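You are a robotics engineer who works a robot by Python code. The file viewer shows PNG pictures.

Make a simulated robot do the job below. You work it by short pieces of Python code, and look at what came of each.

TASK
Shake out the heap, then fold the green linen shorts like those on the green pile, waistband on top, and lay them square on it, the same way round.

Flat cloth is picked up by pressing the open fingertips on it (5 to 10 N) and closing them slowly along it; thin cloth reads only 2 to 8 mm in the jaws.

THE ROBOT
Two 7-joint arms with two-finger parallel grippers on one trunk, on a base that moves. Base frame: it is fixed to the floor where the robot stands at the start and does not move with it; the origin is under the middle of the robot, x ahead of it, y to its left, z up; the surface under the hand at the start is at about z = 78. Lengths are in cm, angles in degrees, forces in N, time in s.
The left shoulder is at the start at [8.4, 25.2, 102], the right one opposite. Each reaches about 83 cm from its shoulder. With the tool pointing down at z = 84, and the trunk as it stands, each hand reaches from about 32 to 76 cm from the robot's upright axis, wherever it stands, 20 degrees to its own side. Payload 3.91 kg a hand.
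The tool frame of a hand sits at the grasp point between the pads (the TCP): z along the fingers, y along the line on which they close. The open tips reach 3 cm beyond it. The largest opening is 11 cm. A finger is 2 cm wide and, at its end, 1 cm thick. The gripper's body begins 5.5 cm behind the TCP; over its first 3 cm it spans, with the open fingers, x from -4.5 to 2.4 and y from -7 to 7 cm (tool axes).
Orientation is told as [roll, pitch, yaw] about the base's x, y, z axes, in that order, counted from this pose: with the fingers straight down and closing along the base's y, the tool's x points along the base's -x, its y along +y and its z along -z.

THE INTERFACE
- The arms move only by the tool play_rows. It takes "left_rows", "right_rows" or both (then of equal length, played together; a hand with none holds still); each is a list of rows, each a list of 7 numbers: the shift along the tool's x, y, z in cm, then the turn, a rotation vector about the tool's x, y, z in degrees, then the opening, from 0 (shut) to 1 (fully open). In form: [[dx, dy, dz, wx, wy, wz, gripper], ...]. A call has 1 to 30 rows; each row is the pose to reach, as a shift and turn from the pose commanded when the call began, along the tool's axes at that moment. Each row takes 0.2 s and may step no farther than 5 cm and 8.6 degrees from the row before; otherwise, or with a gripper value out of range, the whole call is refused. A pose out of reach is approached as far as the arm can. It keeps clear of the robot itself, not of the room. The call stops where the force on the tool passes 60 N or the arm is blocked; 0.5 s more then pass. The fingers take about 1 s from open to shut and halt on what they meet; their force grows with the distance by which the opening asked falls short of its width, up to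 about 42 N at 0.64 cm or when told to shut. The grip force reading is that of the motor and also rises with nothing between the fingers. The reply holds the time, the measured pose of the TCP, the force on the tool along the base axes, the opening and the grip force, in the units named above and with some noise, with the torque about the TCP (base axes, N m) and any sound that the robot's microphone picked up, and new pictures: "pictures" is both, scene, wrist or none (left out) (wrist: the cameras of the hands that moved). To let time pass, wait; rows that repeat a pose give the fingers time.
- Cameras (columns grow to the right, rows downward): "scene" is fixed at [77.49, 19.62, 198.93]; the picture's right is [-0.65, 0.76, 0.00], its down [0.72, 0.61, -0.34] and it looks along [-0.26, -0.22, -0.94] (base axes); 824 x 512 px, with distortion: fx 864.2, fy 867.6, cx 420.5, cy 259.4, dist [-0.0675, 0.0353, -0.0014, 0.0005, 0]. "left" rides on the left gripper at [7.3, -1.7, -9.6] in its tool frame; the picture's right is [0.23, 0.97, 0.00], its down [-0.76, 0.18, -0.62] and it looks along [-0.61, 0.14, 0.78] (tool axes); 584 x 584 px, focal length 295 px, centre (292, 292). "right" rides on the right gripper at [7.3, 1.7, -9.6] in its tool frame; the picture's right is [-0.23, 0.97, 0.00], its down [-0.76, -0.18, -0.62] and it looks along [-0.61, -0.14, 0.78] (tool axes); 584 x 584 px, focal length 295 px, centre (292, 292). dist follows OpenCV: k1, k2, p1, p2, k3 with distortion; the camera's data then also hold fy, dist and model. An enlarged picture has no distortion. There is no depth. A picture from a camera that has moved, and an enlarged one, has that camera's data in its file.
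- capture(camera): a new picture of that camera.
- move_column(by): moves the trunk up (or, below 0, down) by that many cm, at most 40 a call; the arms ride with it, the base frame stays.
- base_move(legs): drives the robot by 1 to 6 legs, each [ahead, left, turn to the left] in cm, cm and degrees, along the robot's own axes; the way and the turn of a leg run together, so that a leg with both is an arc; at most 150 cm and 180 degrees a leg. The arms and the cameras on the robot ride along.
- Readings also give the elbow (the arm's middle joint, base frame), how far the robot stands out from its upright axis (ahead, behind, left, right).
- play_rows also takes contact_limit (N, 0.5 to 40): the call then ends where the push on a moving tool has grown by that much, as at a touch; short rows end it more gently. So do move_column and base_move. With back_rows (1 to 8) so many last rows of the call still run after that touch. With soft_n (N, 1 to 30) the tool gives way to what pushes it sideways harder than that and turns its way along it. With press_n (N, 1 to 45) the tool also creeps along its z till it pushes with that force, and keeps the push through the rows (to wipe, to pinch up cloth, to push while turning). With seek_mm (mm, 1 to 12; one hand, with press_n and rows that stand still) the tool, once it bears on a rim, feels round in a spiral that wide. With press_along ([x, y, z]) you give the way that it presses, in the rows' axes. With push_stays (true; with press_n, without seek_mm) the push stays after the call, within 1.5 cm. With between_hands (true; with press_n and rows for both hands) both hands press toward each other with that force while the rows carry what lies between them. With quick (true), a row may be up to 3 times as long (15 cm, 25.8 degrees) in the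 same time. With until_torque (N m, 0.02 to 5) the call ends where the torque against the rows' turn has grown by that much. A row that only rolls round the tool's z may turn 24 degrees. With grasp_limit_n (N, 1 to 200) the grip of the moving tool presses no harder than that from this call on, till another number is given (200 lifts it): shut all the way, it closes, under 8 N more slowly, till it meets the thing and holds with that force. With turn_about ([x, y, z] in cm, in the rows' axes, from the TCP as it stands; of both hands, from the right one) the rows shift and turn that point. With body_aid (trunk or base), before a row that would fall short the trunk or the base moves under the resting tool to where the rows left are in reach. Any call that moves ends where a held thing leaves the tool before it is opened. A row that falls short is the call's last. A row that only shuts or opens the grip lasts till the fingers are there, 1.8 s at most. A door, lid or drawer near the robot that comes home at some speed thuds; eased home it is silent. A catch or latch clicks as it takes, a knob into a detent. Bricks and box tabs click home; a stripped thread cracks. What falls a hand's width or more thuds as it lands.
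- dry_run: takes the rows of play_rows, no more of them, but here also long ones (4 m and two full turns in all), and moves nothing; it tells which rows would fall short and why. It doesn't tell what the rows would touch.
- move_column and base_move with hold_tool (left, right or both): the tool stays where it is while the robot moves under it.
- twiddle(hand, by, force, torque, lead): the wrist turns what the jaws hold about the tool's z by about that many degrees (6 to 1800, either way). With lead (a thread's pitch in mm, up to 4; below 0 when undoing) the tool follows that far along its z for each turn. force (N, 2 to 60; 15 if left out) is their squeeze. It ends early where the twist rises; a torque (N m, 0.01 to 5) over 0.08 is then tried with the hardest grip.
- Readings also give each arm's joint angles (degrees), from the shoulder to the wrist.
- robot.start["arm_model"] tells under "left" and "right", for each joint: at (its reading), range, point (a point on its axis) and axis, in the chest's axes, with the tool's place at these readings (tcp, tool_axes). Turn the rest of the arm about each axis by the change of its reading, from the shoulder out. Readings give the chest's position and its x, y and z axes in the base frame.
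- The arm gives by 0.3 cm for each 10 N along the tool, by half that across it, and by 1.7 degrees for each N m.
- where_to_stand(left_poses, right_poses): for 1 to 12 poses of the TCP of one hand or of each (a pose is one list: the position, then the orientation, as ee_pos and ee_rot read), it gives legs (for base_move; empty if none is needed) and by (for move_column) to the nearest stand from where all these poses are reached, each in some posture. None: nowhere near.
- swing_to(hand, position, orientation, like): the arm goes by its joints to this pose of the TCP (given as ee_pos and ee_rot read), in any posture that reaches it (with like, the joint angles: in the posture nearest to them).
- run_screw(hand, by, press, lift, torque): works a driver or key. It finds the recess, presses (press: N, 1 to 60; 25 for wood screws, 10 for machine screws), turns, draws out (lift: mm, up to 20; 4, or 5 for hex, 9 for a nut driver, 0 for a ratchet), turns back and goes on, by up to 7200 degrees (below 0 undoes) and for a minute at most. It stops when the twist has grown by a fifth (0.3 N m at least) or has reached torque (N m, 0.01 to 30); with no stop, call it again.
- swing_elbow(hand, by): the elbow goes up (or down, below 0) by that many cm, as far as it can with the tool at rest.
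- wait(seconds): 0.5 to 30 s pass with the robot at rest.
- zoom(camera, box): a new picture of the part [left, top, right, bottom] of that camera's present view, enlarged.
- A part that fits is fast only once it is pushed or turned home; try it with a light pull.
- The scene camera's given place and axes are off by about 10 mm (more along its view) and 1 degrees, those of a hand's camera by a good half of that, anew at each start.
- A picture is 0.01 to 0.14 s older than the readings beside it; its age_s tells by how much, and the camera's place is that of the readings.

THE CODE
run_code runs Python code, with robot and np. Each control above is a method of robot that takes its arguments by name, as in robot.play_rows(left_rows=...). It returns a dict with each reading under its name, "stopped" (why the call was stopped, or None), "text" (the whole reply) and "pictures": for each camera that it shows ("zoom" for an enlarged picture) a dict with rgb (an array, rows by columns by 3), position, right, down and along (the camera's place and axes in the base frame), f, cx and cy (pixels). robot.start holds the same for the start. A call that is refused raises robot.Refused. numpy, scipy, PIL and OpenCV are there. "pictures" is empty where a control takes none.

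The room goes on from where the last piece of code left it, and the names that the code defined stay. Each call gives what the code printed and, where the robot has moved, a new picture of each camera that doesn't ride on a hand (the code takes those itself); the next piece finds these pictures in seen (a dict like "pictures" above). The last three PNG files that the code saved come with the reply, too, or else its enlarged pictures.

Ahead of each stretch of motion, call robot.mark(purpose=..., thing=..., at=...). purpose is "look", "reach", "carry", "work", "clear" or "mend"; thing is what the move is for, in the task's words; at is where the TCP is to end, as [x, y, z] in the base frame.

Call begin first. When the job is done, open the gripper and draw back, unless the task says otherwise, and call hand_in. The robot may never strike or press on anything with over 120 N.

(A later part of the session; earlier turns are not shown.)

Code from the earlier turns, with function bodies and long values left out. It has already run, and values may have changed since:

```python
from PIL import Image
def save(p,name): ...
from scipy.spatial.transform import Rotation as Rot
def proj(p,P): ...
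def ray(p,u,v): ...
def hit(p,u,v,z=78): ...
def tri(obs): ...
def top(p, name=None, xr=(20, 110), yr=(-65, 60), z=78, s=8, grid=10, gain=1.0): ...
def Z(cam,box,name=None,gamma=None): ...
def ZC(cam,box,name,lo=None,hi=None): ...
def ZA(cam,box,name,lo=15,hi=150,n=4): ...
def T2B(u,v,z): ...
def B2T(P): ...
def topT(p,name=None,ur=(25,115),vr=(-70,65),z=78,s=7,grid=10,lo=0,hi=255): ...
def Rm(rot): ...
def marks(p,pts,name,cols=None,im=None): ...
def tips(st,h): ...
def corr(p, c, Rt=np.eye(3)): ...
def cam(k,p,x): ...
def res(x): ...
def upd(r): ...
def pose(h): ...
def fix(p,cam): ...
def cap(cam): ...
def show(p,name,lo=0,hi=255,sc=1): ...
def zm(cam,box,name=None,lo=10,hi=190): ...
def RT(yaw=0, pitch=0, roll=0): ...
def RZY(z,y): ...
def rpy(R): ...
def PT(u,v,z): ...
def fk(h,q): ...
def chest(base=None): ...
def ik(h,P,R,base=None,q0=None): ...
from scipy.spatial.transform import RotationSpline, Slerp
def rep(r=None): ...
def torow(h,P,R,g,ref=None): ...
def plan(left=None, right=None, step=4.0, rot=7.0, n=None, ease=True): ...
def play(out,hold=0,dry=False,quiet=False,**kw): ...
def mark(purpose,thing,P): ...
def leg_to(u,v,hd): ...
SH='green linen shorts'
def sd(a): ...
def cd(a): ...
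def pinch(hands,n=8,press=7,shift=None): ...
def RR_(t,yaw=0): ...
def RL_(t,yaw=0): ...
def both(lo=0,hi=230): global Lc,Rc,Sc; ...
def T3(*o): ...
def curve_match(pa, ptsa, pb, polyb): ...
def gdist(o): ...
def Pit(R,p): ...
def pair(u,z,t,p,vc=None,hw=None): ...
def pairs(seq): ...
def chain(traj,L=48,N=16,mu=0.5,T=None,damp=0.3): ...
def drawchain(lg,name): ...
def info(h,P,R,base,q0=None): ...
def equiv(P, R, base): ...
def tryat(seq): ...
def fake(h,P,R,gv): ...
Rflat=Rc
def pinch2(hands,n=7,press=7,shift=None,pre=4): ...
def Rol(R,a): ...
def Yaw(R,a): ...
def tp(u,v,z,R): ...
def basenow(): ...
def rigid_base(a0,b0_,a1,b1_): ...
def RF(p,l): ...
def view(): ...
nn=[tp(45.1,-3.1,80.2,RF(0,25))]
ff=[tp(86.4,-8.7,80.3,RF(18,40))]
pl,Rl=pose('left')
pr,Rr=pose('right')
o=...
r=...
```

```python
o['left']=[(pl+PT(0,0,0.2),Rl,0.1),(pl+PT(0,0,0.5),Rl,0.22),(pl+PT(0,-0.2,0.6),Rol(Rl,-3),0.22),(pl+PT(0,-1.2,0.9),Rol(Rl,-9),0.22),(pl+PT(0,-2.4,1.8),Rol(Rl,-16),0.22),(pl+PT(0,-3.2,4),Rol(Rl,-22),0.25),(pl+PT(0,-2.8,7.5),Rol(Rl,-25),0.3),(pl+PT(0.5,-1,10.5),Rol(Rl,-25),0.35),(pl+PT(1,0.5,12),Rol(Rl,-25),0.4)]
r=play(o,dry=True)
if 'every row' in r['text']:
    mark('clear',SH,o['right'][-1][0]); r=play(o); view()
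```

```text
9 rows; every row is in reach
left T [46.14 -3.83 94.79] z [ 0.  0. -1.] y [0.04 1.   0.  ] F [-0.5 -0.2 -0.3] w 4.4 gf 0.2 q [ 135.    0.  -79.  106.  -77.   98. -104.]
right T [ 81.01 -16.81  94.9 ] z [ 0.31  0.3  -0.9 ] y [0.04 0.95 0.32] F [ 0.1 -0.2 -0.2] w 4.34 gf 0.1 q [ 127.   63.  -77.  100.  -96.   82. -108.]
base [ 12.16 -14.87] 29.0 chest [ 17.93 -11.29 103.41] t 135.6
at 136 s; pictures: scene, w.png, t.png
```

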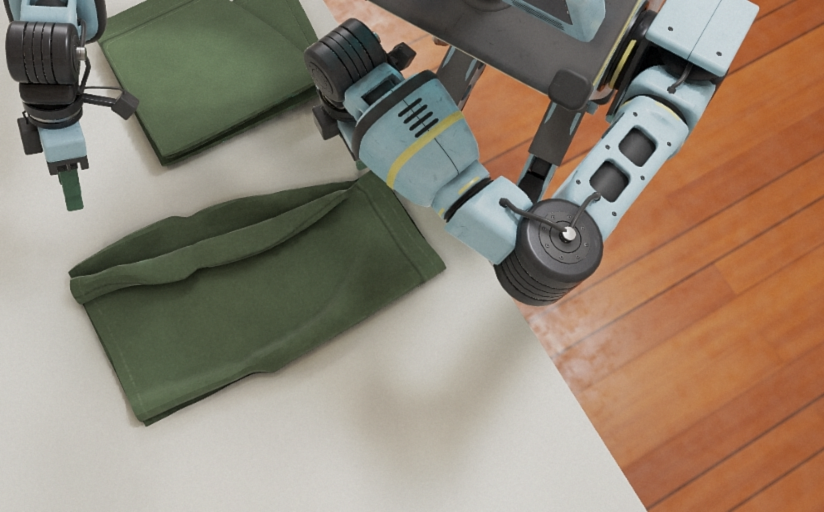

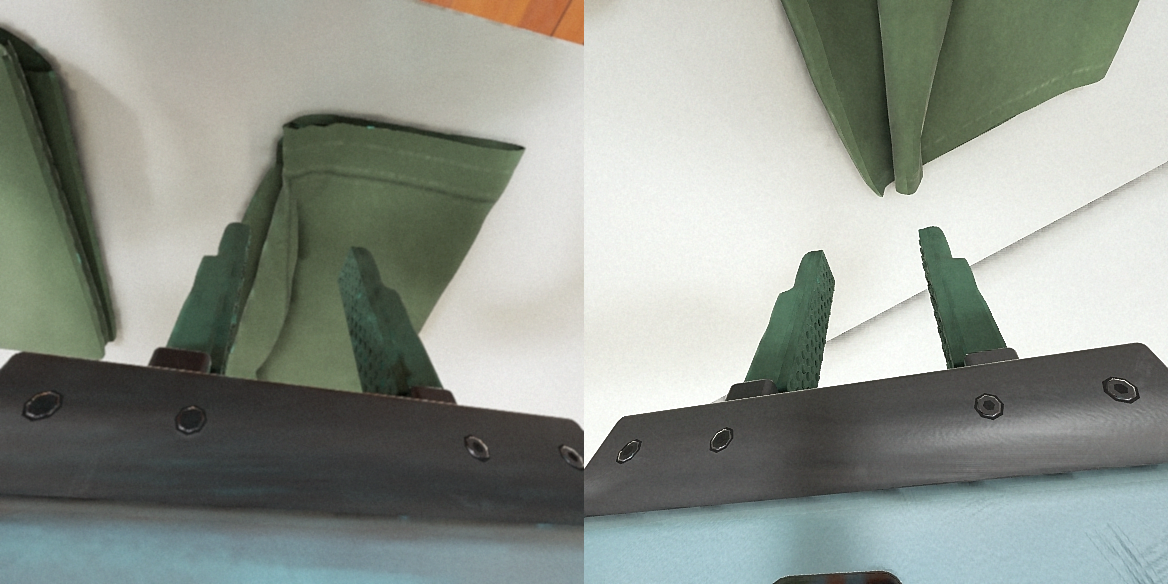

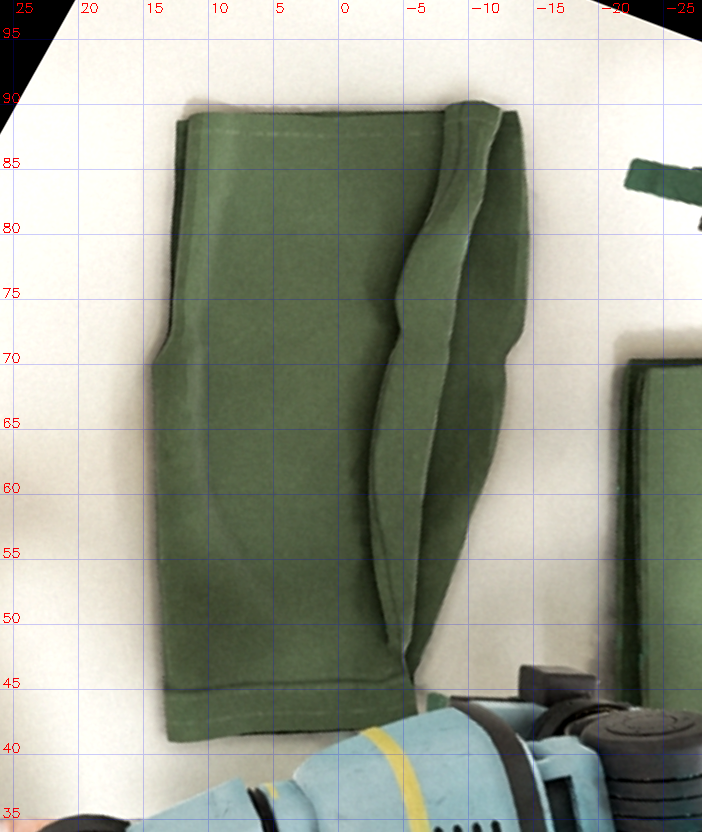

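```python
sa=zm('scene',[55,215,215,325],'a.png',15,150); ra=zm('right',[230,20,410,200],'b.png',15,190); sb=zm('scene',[170,165,380,300],'c.png',15,150)
```

```text
at 136 s; pictures: a.png, b.png, c.png
```

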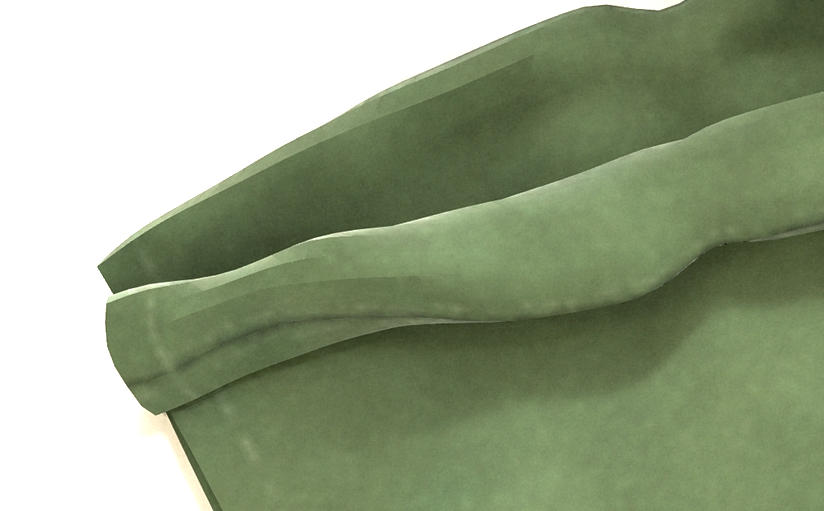

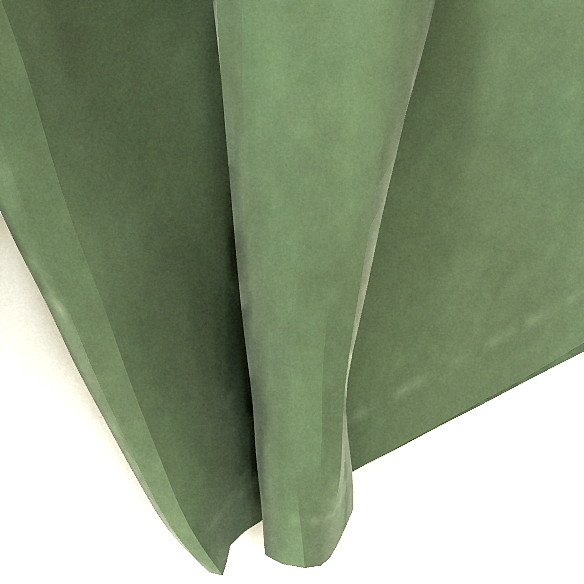

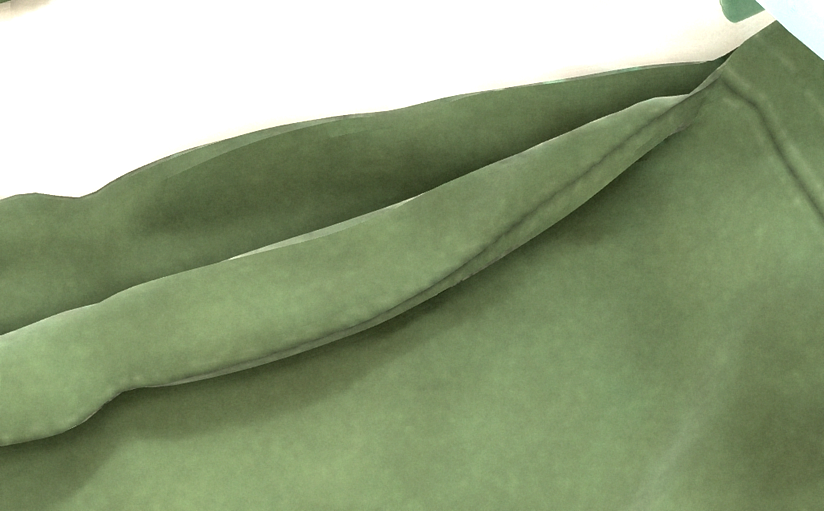

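```python
print('low corner',T3((sa,98,266),(ra,222,574)),' flap end',T3((sa,107,302),(ra,300,568)))
Rsl=RL_(12,-6); Rsr=RR_(-8,-9); dS=np.array([-0.13,-0.99])
def sw(c,s,z,R): return (*tp(c[0]+dS[0]*s,c[1]+dS[1]*s,z,R),1.0)
cl,cr=(59.3,1.6),(79.8,-1.8)
sl_=Slerp([0,1],Rot.from_matrix([pose('left')[1],Rsl])); sr_=Slerp([0,1],Rot.from_matrix([pose('right')[1],Rsr]))
oin=plan(left=[(PT(56,2,92),sl_(0.8).as_matrix(),0.9),sw(cl,-0.3,84,Rsl),sw(cl,0,79.5,Rsl)],right=[(PT(80,-4,92),sr_(0.8).as_matrix(),0.9),sw(cr,-0.3,84,Rsr),sw(cr,0,79.5,Rsr)],step=3)
ext=lambda o,L,R_: {'left':o['left']+L,'right':o['right']+R_}
prof=[(1.5,79.4),(3,79.4),(4.5,79.4),(6,79.4),(7.5,79.5),(9,79.6),(10.5,79.7),(12,79.9),(13.5,80.3),(14.7,81.3),(15.3,83.5),(15.3,87),(14.8,90)]
osw={'left':[sw(cl,s,z,Rsl) for s,z in prof],'right':[sw(cr,s*1.05,z,Rsr) for s,z in prof]}
r=play(ext(oin,osw['left'],osw['right']),dry=True)
```

```text
low corner (array([ 88.73, -12.15,  80.77]), [0.37, 0.37])  flap end (array([ 88.69, -10.35,  82.05]), [0.35, 0.35])
30 rows; left hand would fall short: row 27, 28, 29, 30 (row 27: the arm would meet the robot's body; short by 1.3 cm and 0.0 degrees; the last pose is in reach with the trunk moved by 15.0 cm; with body_aid the robot looks for a place from which the rows are in reach)
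at 136 s; pictures: scene
```

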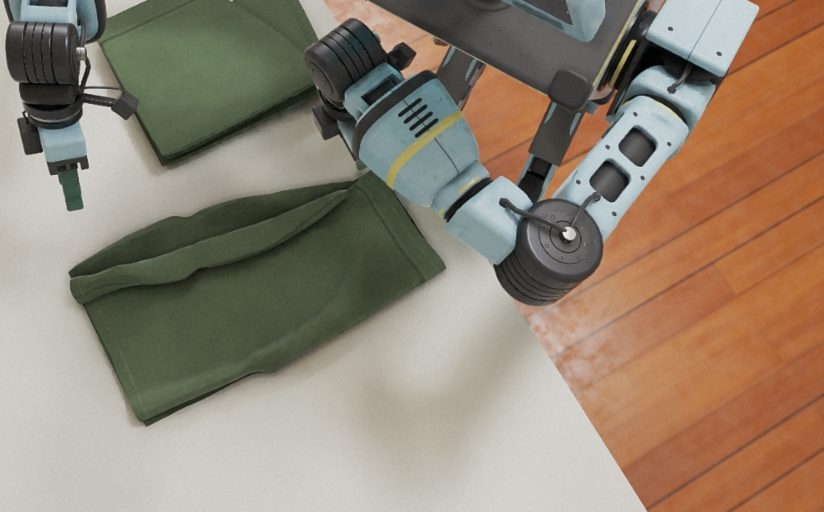

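```python
print('low corner',T3((sa,98,266),(ra,222,574),(Rflat,343,166)),T3((ra,222,574),(Rflat,343,166)))
print('inner hem corner',T3((Sc,141,421),(Rc,519,79)),'waist fold',T3((Sc,445,267),(Lc,524,149)))
leans=[12,12,12,13,14,16,18,20,23,26,28,28,28]
osw['left']=[sw(cl,min(s,14)*0.98,z+(l-12)*0.012,RL_(l,-6)) for (s,z),l in zip(prof,leans)]
r=play(ext(oin,osw['left'],osw['right']),dry=True)
```

```text
low corner (array([ 88.88, -11.98,  80.62]), [0.49, 0.33, 0.36]) (array([ 89.18, -11.81,  80.01]), [0.17, 0.17])
inner hem corner (array([88.77, 11.81, 79.72]), [0.04, 0.04]) waist fold (array([41.25, 13.21, 79.45]), [0.04, 0.04])
30 rows; every row is in reach
at 136 s; pictures: scene
```

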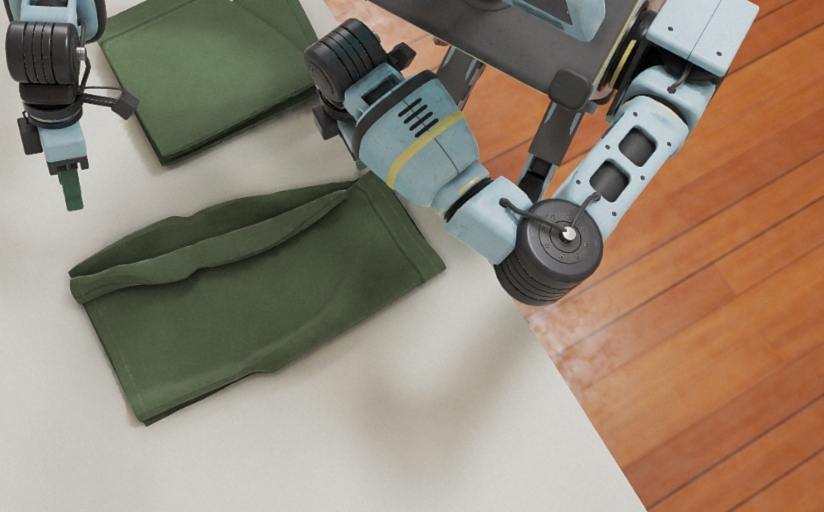

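```python
prof=[(1.5,79.4),(3,79.4),(4.5,79.4),(6,79.5),(7.5,79.7),(9,80.0),(10.5,80.3),(12,80.6),(13.5,81.0),(14.7,82),(15.3,84),(15.3,87),(14.8,90)]
osw={'left':[sw(cl,min(s,14)*0.98,z+(l-12)*0.012,RL_(l,-6)) for (s,z),l in zip(prof,leans)],'right':[sw(cr,s*1.05,z,Rsr) for s,z in prof]}
mark('mend',SH,oin['right'][-1][0]); r=play(oin); view()
```

```text
left T [59.39  2.2  82.4 ] z [-0.02 -0.2  -0.98] y [-0.99  0.11  0.  ] F [-0.4 -0.3  0.4] w 11.0 gf 0.0 q [123.   3. -91.  79. -82.  81. -50.]
right T [79.74 -1.49 82.48] z [-0.02 -0.14 -0.99] y [ 0.99 -0.15 -0.  ] F [-0.4  0.4 -0.1] w 10.94 gf 0.0 q [120.  22. -83.  57. -99. 100. -17.]
base [ 12.16 -14.87] 29.0 chest [ 17.88 -11.3  103.59] t 140.0
at 140 s; pictures: scene, w.png, t.png
```

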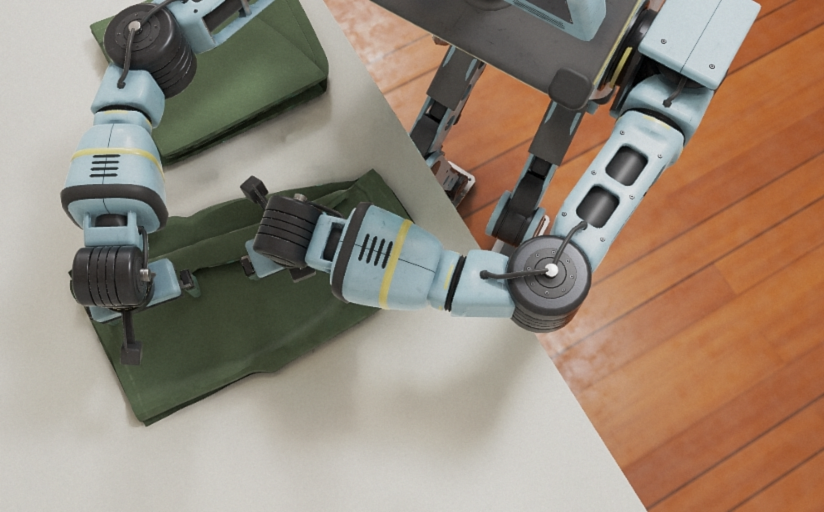

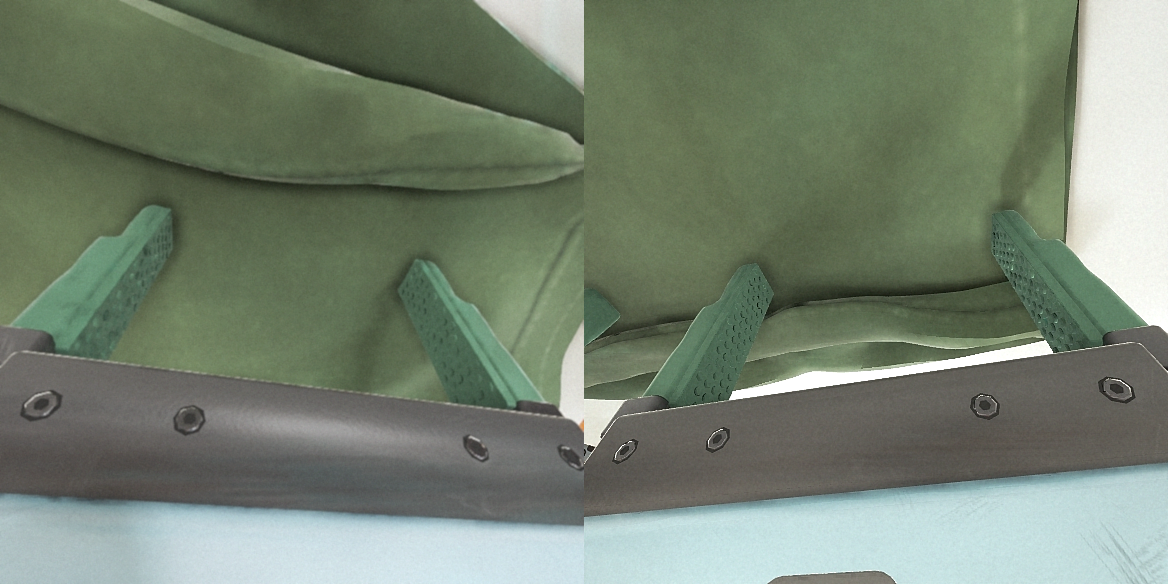

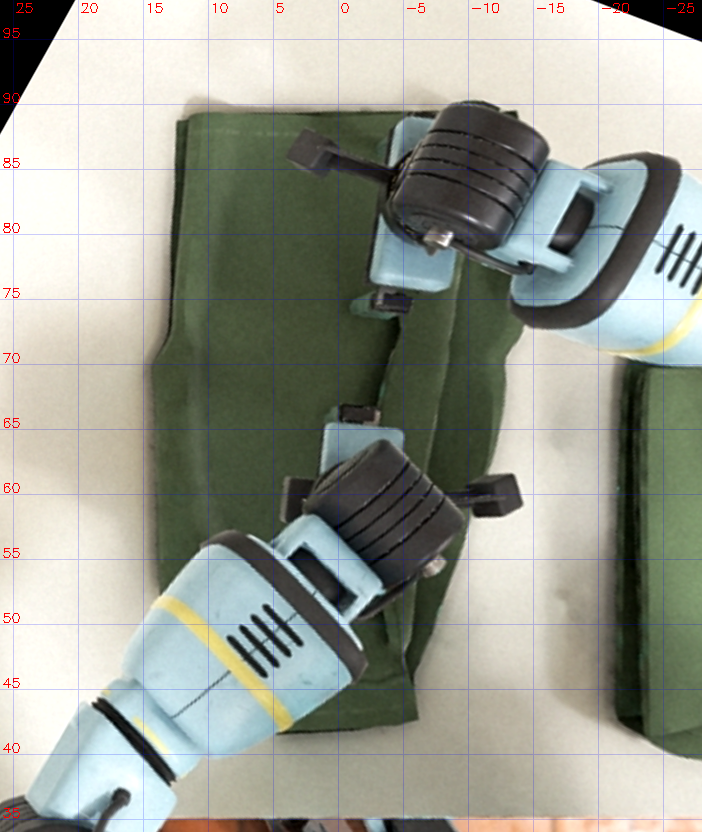

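```python
osw={'left':[sw(cl,min(s,14)*0.98,z-0.1+(l-12)*0.012,RL_(l,-6)) for (s,z),l in zip(prof,leans)],'right':[sw(cr,s*1.05,z-0.25,Rsr) for s,z in prof]}
mark('mend',SH,osw['right'][-1][0]); r=play(osw); view()
```

```text
left T [ 57.67 -10.61  92.64] z [-0.04 -0.46 -0.88] y [-1.   0.1 -0. ] F [-0.2 -0.2  0.4] w 11.0 gf 0.2 q [126.  -7. -80.  78. -73.  79. -40.]
right T [ 77.91 -16.83  92.54] z [-0.03 -0.14 -0.99] y [ 0.99 -0.15 -0.  ] F [-0.4  0.1 -0.3] w 10.94 gf 0.0 q [134.  48. -90.  86. -86. 106. -15.]
base [ 12.15 -14.87] 29.0 chest [ 17.91 -11.29 103.54] t 143.1
at 143 s; pictures: scene, w.png, t.png
```

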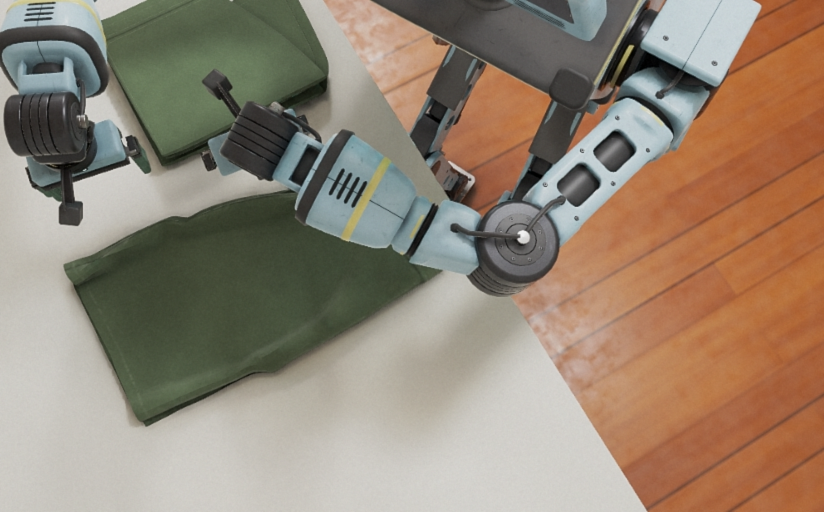

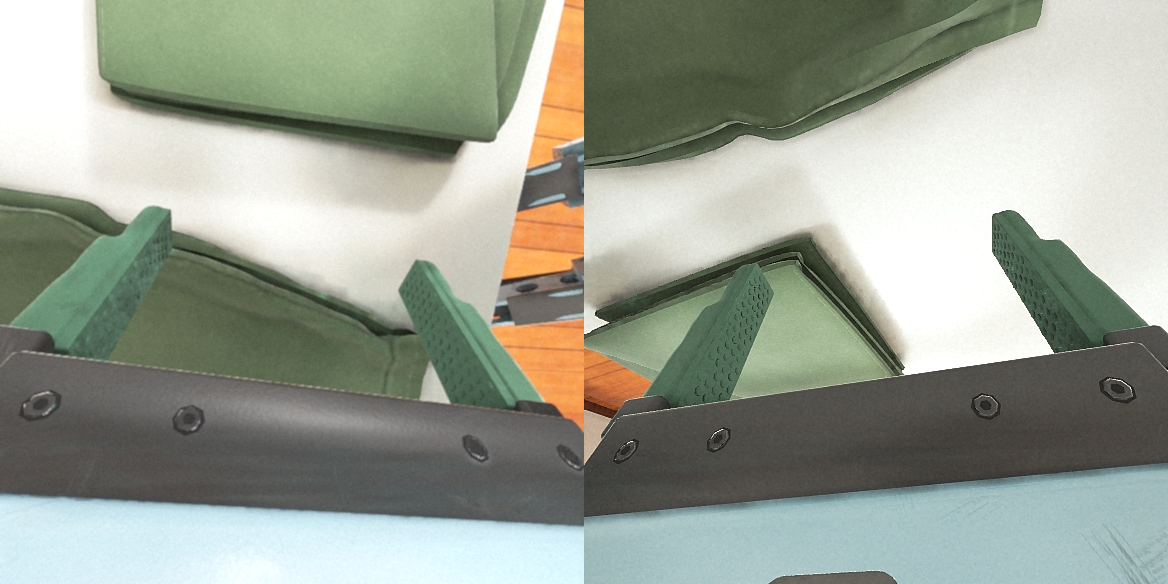

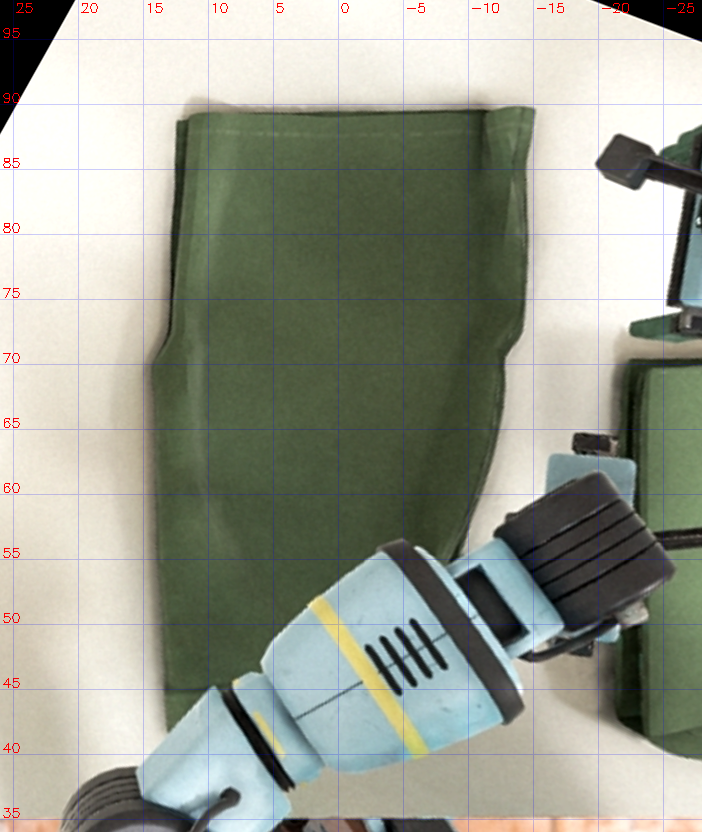

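```python
sz=zm('scene',[110,160,330,300]); rz=zm('right',[0,0,300,300]); 
ims=[topT(p,None,ur=(56,84),vr=(-17,-1),z=80,s=24,grid=2,lo=15,hi=170) for p in(sz,rz,Lc)]
Image.fromarray(np.hstack(ims)).save('a.png')
show(zm('right',[60,60,260,200]),'b.png',15,170)
```

```text
at 143 s; pictures: a.png, b.png
```

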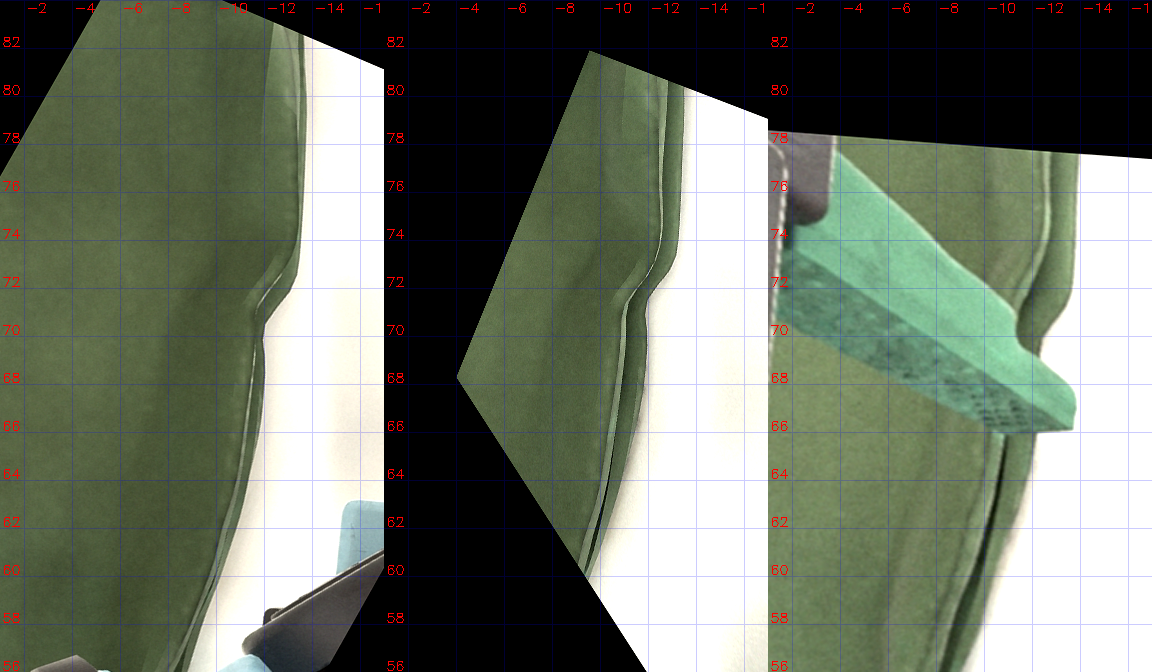

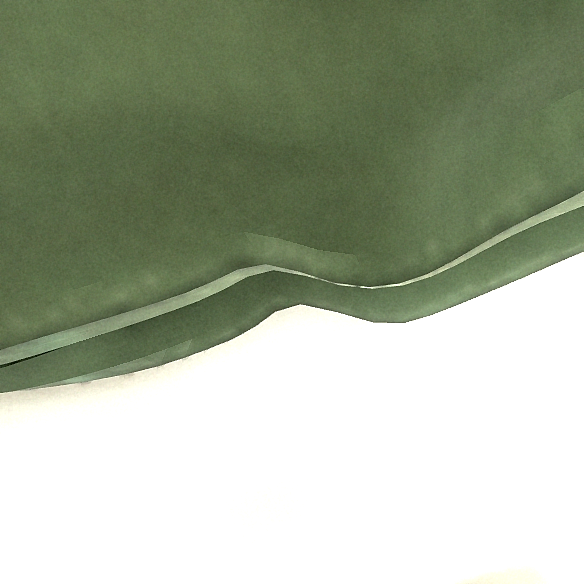

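```python
Rcl=RL_(6,2); Rcr=RR_(6,2)
gl=tp(68.3,11.6,79.6,Rcl); gr=tp(69.3,-9.0,79.8,Rcr)
o=plan(left=[(PT(65,6,93),RL_(14,0),0.6),(gl[0]+PT(0,0,4.5),Rcl,0.52),(*gl,0.52)],right=[(PT(73.5,-15,92.5),RR_(2,-2),0.6),(gr[0]+PT(0,0,4.5),Rcr,0.52),(*gr,0.52)],step=3.5)
r=play(o,dry=True)
cams=lambda o:np.round([np.linalg.norm((a[0]+a[1]@[7.3,-1.7,-9.6])-(b[0]+b[1]@[7.3,1.7,-9.6])) for a,b in zip(o['left'],o['right'])],1)
print('camera gap',cams(o))
```

```text
11 rows; every row is in reach
camera gap [21.2 18.8 16.9 15.2 13.9 13.1 11.8  9.8  8.7  8.7  8.7]
at 143 s; pictures: scene
```

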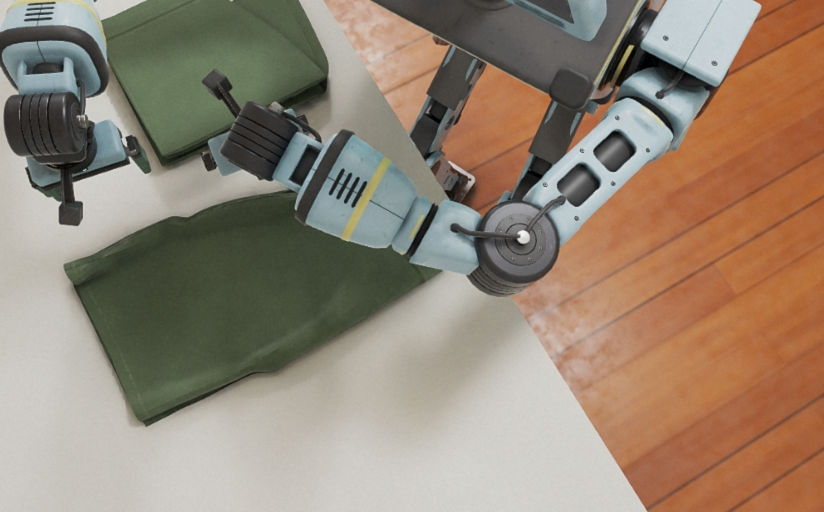

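```python
mark('reach',SH,gl[0]); r=play(o); view()
```

```text
left T [68.33 11.84 82.37] z [ 0.   -0.1  -0.99] y [-1.   -0.03  0.  ] F [-0.5  0.   0.4] w 5.7 gf 0.0 q [124.  -5. -91.  46. -85.  87. -67.]
right T [69.35 -9.18 82.77] z [-0.01  0.11 -0.99] y [ 1.    0.03 -0.  ] F [-0.3 -0.3 -0.6] w 5.74 gf 0.0 q [122.  50. -89. 106. -91.  84.  -7.]
base [ 12.15 -14.87] 29.0 chest [ 17.88 -11.29 103.58] t 145.8
at 146 s; pictures: scene, w.png, t.png
```

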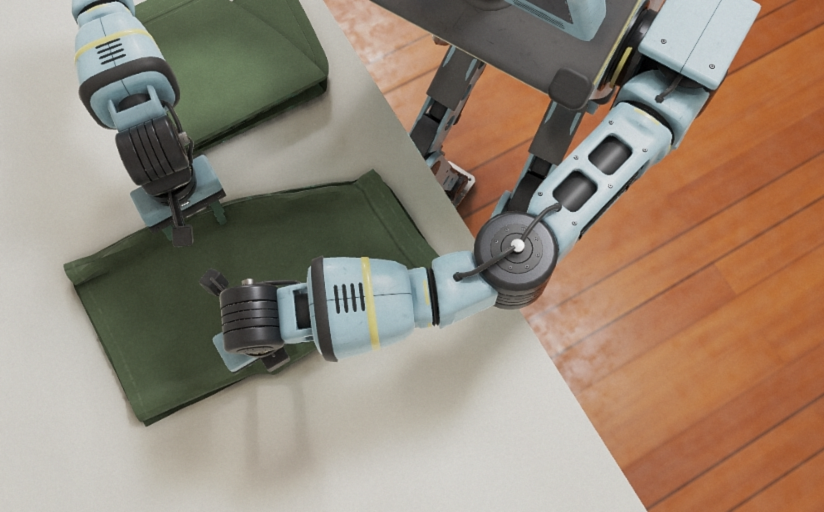

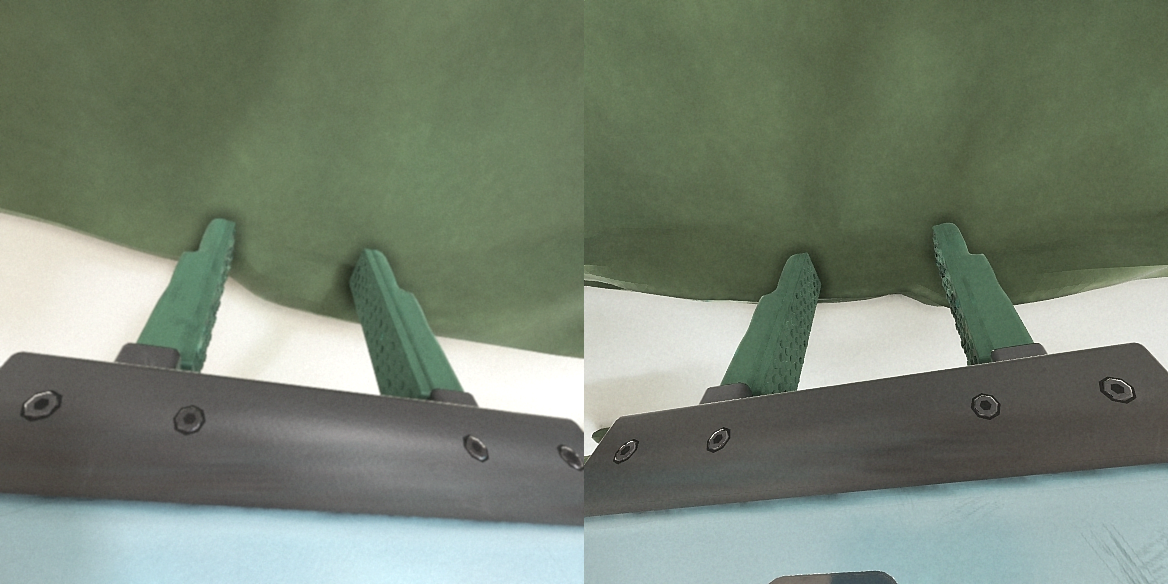

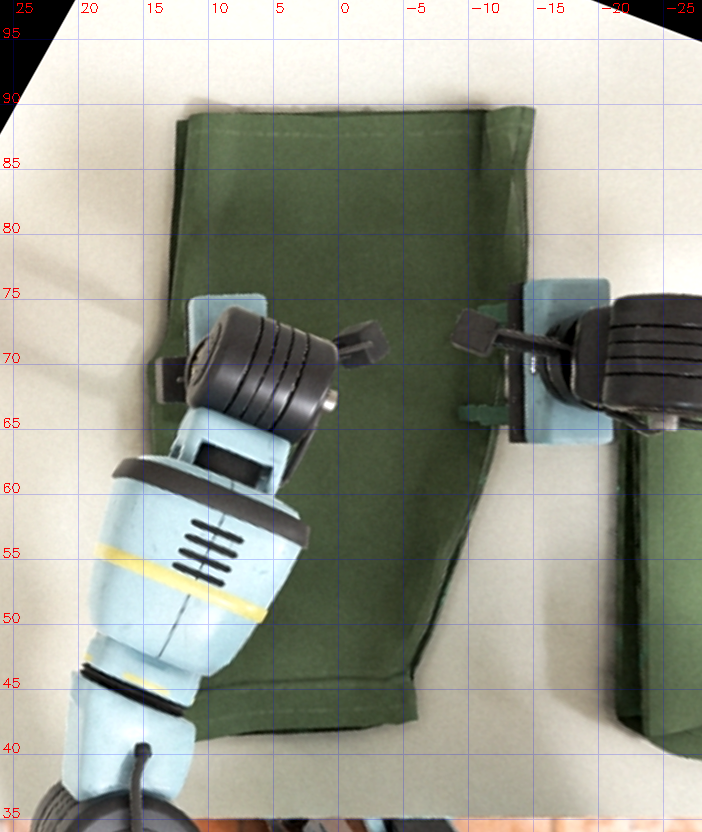

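```python
Shalf=Sc
r=pinch2(['left','right'],n=10,press=9,pre=7); view()
```

```text
left T [68.32 11.67 81.17] z [ 0.   -0.1  -0.99] y [-1.   -0.03  0.  ] F [ 0.9 -0.2  9.8] w 5.7 gf 0.1 q [122.  -5. -91.  45. -85.  86. -67.]
right T [69.37 -9.02 81.14] z [-0.    0.1  -0.99] y [1.   0.03 0.  ] F [ 0.1 -1.9  7.8] w 5.74 gf 0.0 q [120.  50. -89. 105. -92.  83.  -7.]
base [ 12.16 -14.87] 29.0 chest [ 17.79 -11.35 103.6 ] t 147.6
left T [68.35 11.57 81.17] z [ 0.   -0.1  -0.99] y [-1.   -0.03 -0.  ] F [ 0.4 -0.4  7.9] w 0.9 gf 30.4 q [122.  -5. -91.  45. -85.  86. -67.]
right T [69.4  -8.86 81.15] z [ 0.    0.11 -0.99] y [1.   0.03 0.01] F [ 1.2  0.4 10. ] w 0.99 gf 39.2 q [120.  49. -89. 105. -93.  83.  -7.]
base [ 12.15 -14.87] 29.0 chest [ 17.78 -11.33 103.6 ] t 155.6
at 156 s; pictures: scene, w.png, t.png
```

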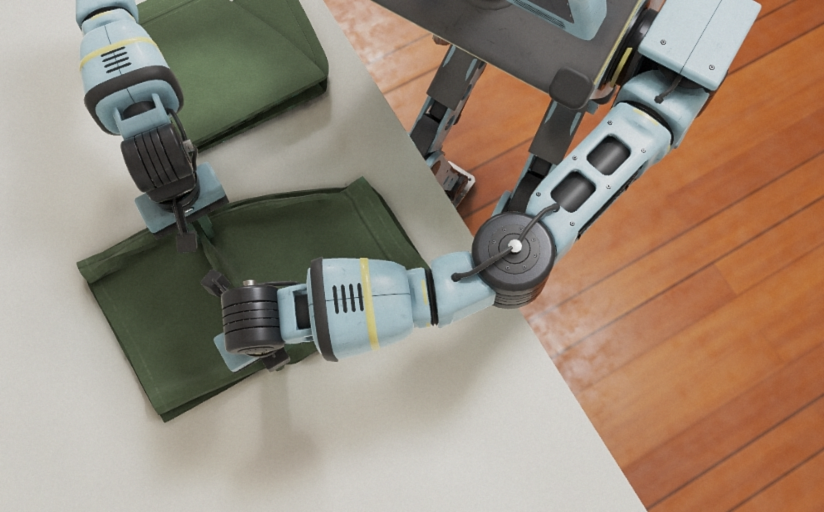

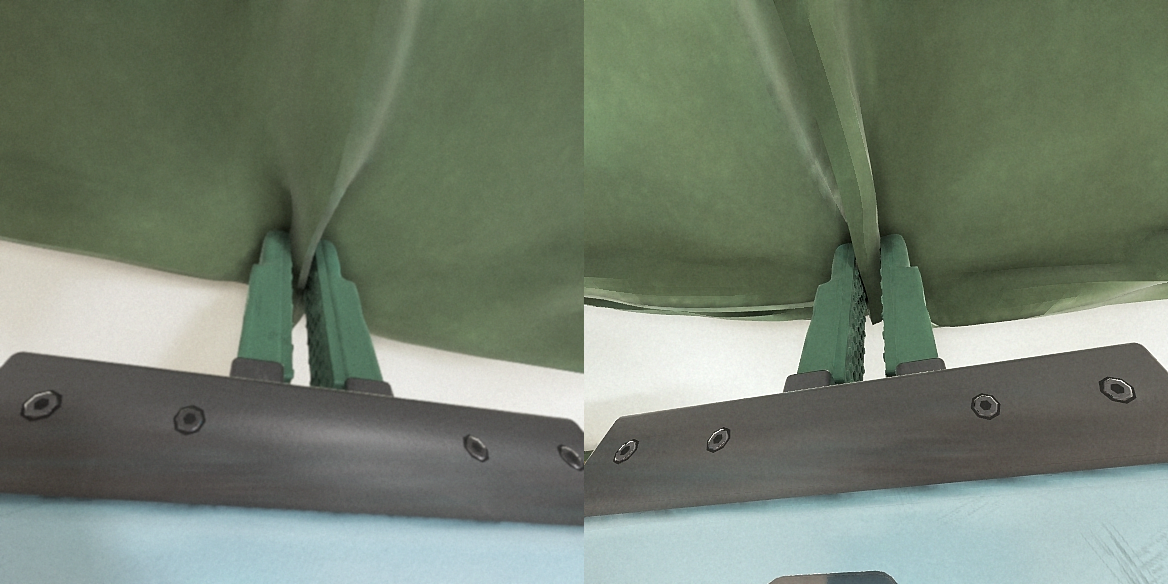

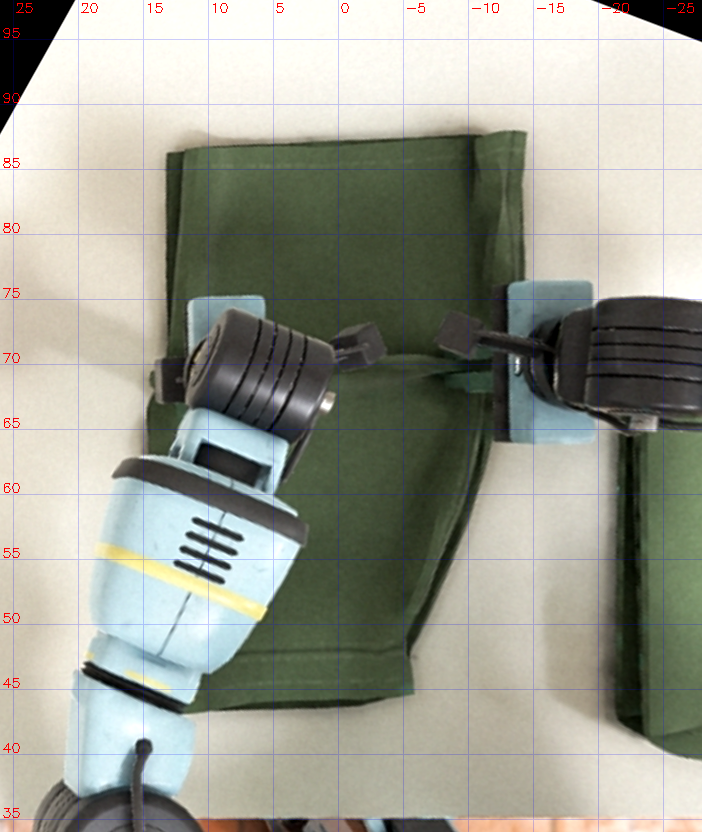

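```python
pl,Rl=pose('left');pr,Rr=pose('right'); tl=pl+2.9*Rl[:,2]; tr=pr+2.9*Rr[:,2]; D=np.linalg.norm(tl-tr); print(B2T(tl),B2T(tr),D)
DG=D+0.4
def pr2(u,v,z,yaw,ll=10,lr=10,sw=0):
    # middle of the fold line; yaw of the pair; leans; sw>0 points the fingers to the legs' side (+u at yaw 0)
    a=np.array([-sd(yaw),cd(yaw)]); ax=PT(a[0],a[1],0); Q=Rot.from_rotvec(-ax*np.radians(sw)).as_matrix()
    return (*tp(u+a[0]*DG/2,v+a[1]*DG/2,z,Q@RL_(ll,yaw)),0.),(*tp(u-a[0]*DG/2,v-a[1]*DG/2,z,Q@RR_(lr,yaw)),0.)
def plan2(seq,**kw):
    ps=[pr2(*s) for s in seq]; return plan(left=[a for a,b in ps],right=[b for a,b in ps],**kw)
o=plan2([(68.6,1.3,83,2.7,7,7,0),(66.5,0.5,92,2,9,9,4),(63,-1,101,0,10,10,12)],step=2.5)
print(gdist(o),cams(o)); r=play(o,dry=True)
if 'every row' in r['text']:
    mark('work',SH,o['left'][-1][0]+[0,0,13]); r=play(o); view()
```

```text
[68.36 11.27 78.29] [69.41 -8.55 78.27] 19.850562138162672
[20.2 20.4 20.5 20.5 20.5 20.5 20.5 20.6 20.6 20.6 20.6] [ 8.2  8.6  9.   9.2  9.4  9.7  9.8  9.9 10.1 10.2 10.2]
11 rows; every row is in reach
left T [ 62.47   9.78 103.31] z [ 0.2  -0.18 -0.96] y [-0.98 -0.01 -0.2 ] F [-0.8 -1.9 -1.1] w 0.87 gf 28.5 q [139.   9. -78.  73. -79.  92. -52.]
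right T [ 62.44 -11.69 103.22] z [ 0.2   0.17 -0.96] y [ 0.98 -0.    0.2 ] F [-0.3  1.8 -1.5] w 0.84 gf 34.1 q [143.  52. -76. 120. -78. 101.   8.]
base [ 12.16 -14.87] 29.0 chest [ 17.9  -11.3  103.61] t 158.3
at 158 s; pictures: scene, w.png, t.png
```

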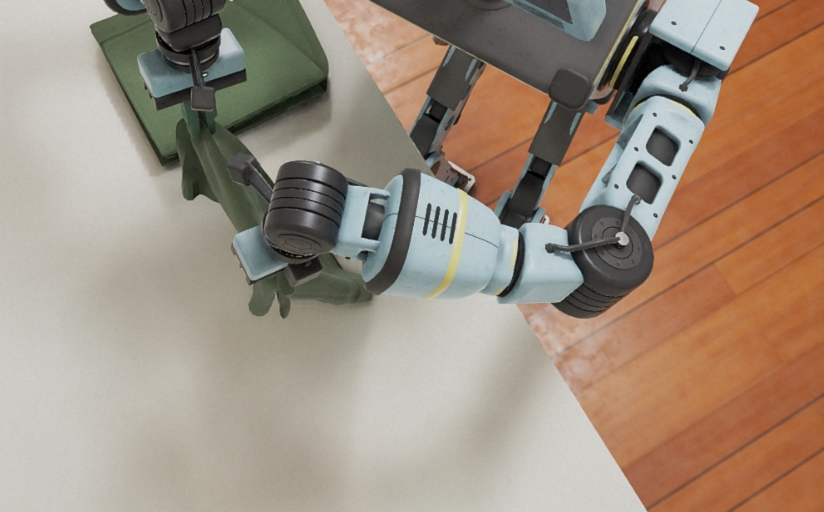

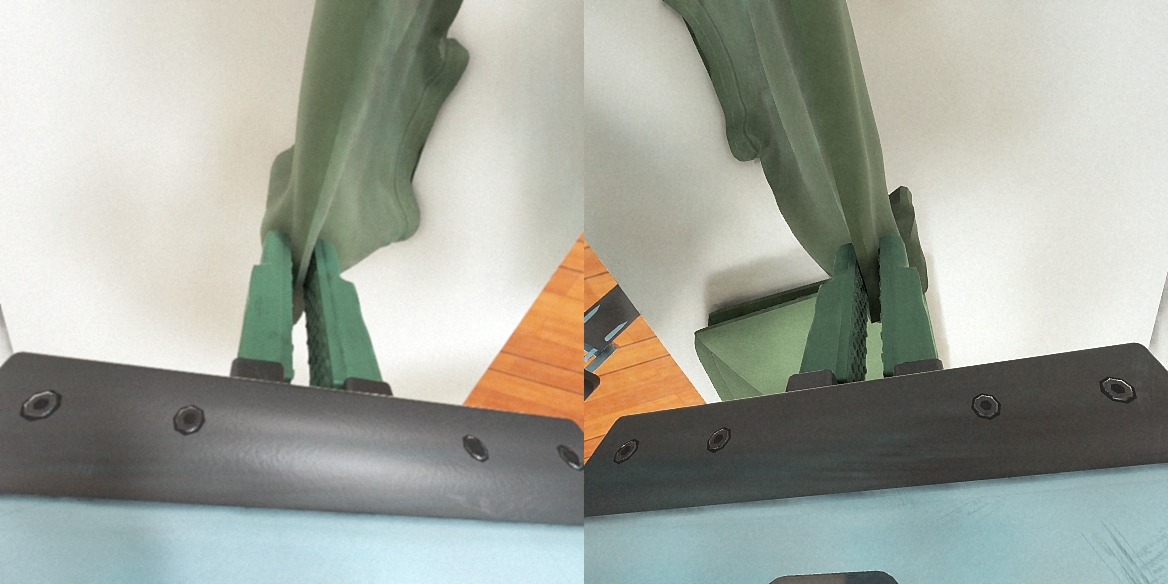

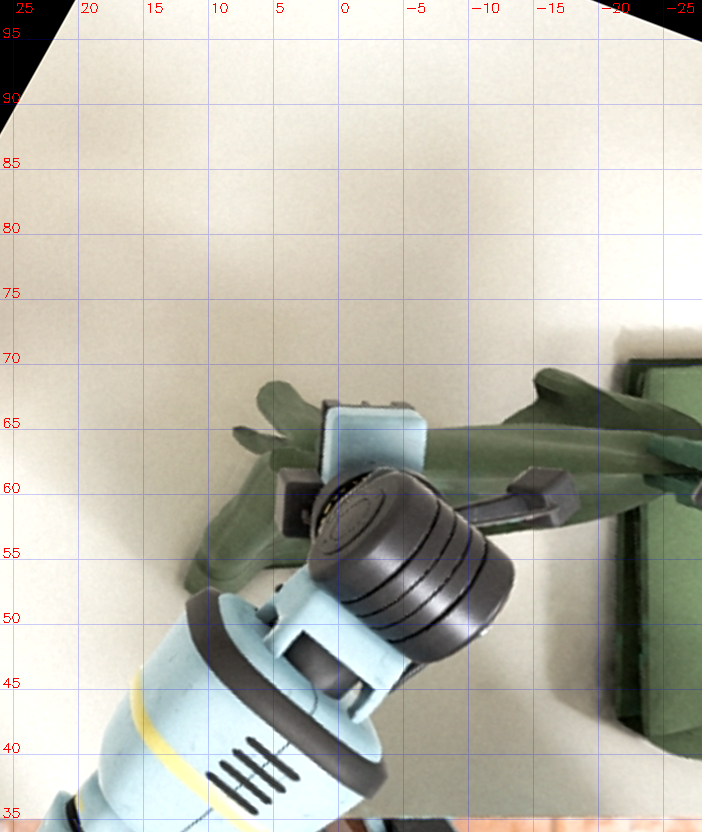

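```python
r=upd(robot.move_column(by=12)); rep(r); view()
UC=67.3-DG/2
def laypath(v0=0):
    return [(UC,-57,111,-90,0,14,30),(UC,-54.5,106.8,-90,0,14,30),(UC,-50.5,103,-90,0,14,32),(UC,-46.5,100,-90,2,12,34),(UC,-42,97,-90,4,10,36),(UC,-37.5,93.5,-90,6,8,38),(UC,-33,90,-90,8,6,40),(UC,-28.5,86.8,-90,10,4,40),(UC,-23,84,-90,12,2,40)]
for bs in [(10,-14,-33),(8,-10,-28),(8,-6,-22),(6,0,-25)]:
    print(bs)
    for s in (laypath()[0],laypath()[3],laypath()[-1]):
        a,b_=pr2(*s); print('   ',s[1],info('left',a[0],a[1],bs),'|',info('right',b_[0],b_[1],bs))
```

```text
left T [ 62.52   9.78 115.07] z [ 0.2  -0.18 -0.96] y [-0.98 -0.01 -0.2 ] F [-1.  -3.  -1.6] w 0.87 gf 29.3 q [129.   6. -74.  66. -83.  95. -56.]
right T [ 62.47 -11.66 115.06] z [ 0.2   0.17 -0.96] y [0.98 0.   0.21] F [-0.6  1.9 -1.8] w 0.84 gf 34.6 q [118.  46. -55. 116. -87. 114.   6.]
base [ 12.16 -14.87] 29.0 chest [ 16.   -12.36 115.07] t 163.1
(10, -14, -33)
    -57 l e0.37 q[130, -14, -74, 11, -84, 78, -121] wr_chest[47, 4, 40] | r e0.0 q[128, 29, -78, 106, -108, 113, 32] wr_chest[29, -10, 30]
    -46.5 l e0.0 q[111, 23, -74, 74, -92, 69, -98] wr_chest[48, 15, 27] | r e0.0 q[123, 15, -90, 112, -111, 113, 55] wr_chest[29, 0, 18]
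    -23 l e0.0 q[84, 60, -70, 98, -75, 54, -128] wr_chest[46, 37, 7] | r e3.26 q[102, -21, -101, 85, -117, 113, 71] wr_chest[27, 19, -1]
(8, -10, -28)
    -57 l e4.85 q[129, -20, -85, 11, -75, 65, -121] wr_chest[47, -2, 37] | r e0.0 q[126, 37, -76, 104, -112, 113, 26] wr_chest[32, -17, 32]
    -46.5 l e0.0 q[114, 3, -74, 46, -89, 69, -113] wr_chest[52, 6, 29] | r e0.0 q[121, 25, -88, 112, -115, 113, 50] wr_chest[32, -6, 20]
    -23 l e0.0 q[86, 43, -66, 83, -80, 61, -129] wr_chest[53, 30, 10] | r e0.0 q[108, -20, -107, 79, -109, 113, 72] wr_chest[32, 18, 0]
(8, -6, -22)
    -57 l e9.31 q[128, -21, -90, 22, -72, 51, -114] wr_chest[45, -8, 34] | r e0.0 q[125, 50, -74, 107, -113, 113, 22] wr_chest[31, -25, 32]
    -46.5 l e1.78 q[119, -21, -81, 11, -75, 64, -130] wr_chest[52, -3, 29] | r e0.0 q[120, 39, -88, 118, -116, 113, 47] wr_chest[33, -14, 19]
    -23 l e0.0 q[90, 26, -67, 70, -83, 64, -132] wr_chest[56, 20, 12] | r e0.0 q[110, -7, -107, 91, -108, 113, 77] wr_chest[35, 11, 2]
(6, 0, -25)
    -57 l e12.83 q[126, -21, -90, 20, -75, 43, -113] wr_chest[47, -7, 32] | r e0.0 q[120, 45, -69, 94, -120, 109, 8] wr_chest[36, -27, 34]
    -46.5 l e5.03 q[117, -21, -79, 11, -80, 55, -128] wr_chest[53, -3, 27] | r e0.0 q[110, 38, -76, 108, -127, 113, 30] wr_chest[38, -16, 21]
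    -23 l e0.0 q[92, 19, -67, 57, -82, 64, -135] wr_chest[59, 19, 13] | r e0.0 q[107, -2, -104, 90, -116, 113, 66] wr_chest[38, 9, 2]
at 163 s; pictures: scene, w.png, t.png
```

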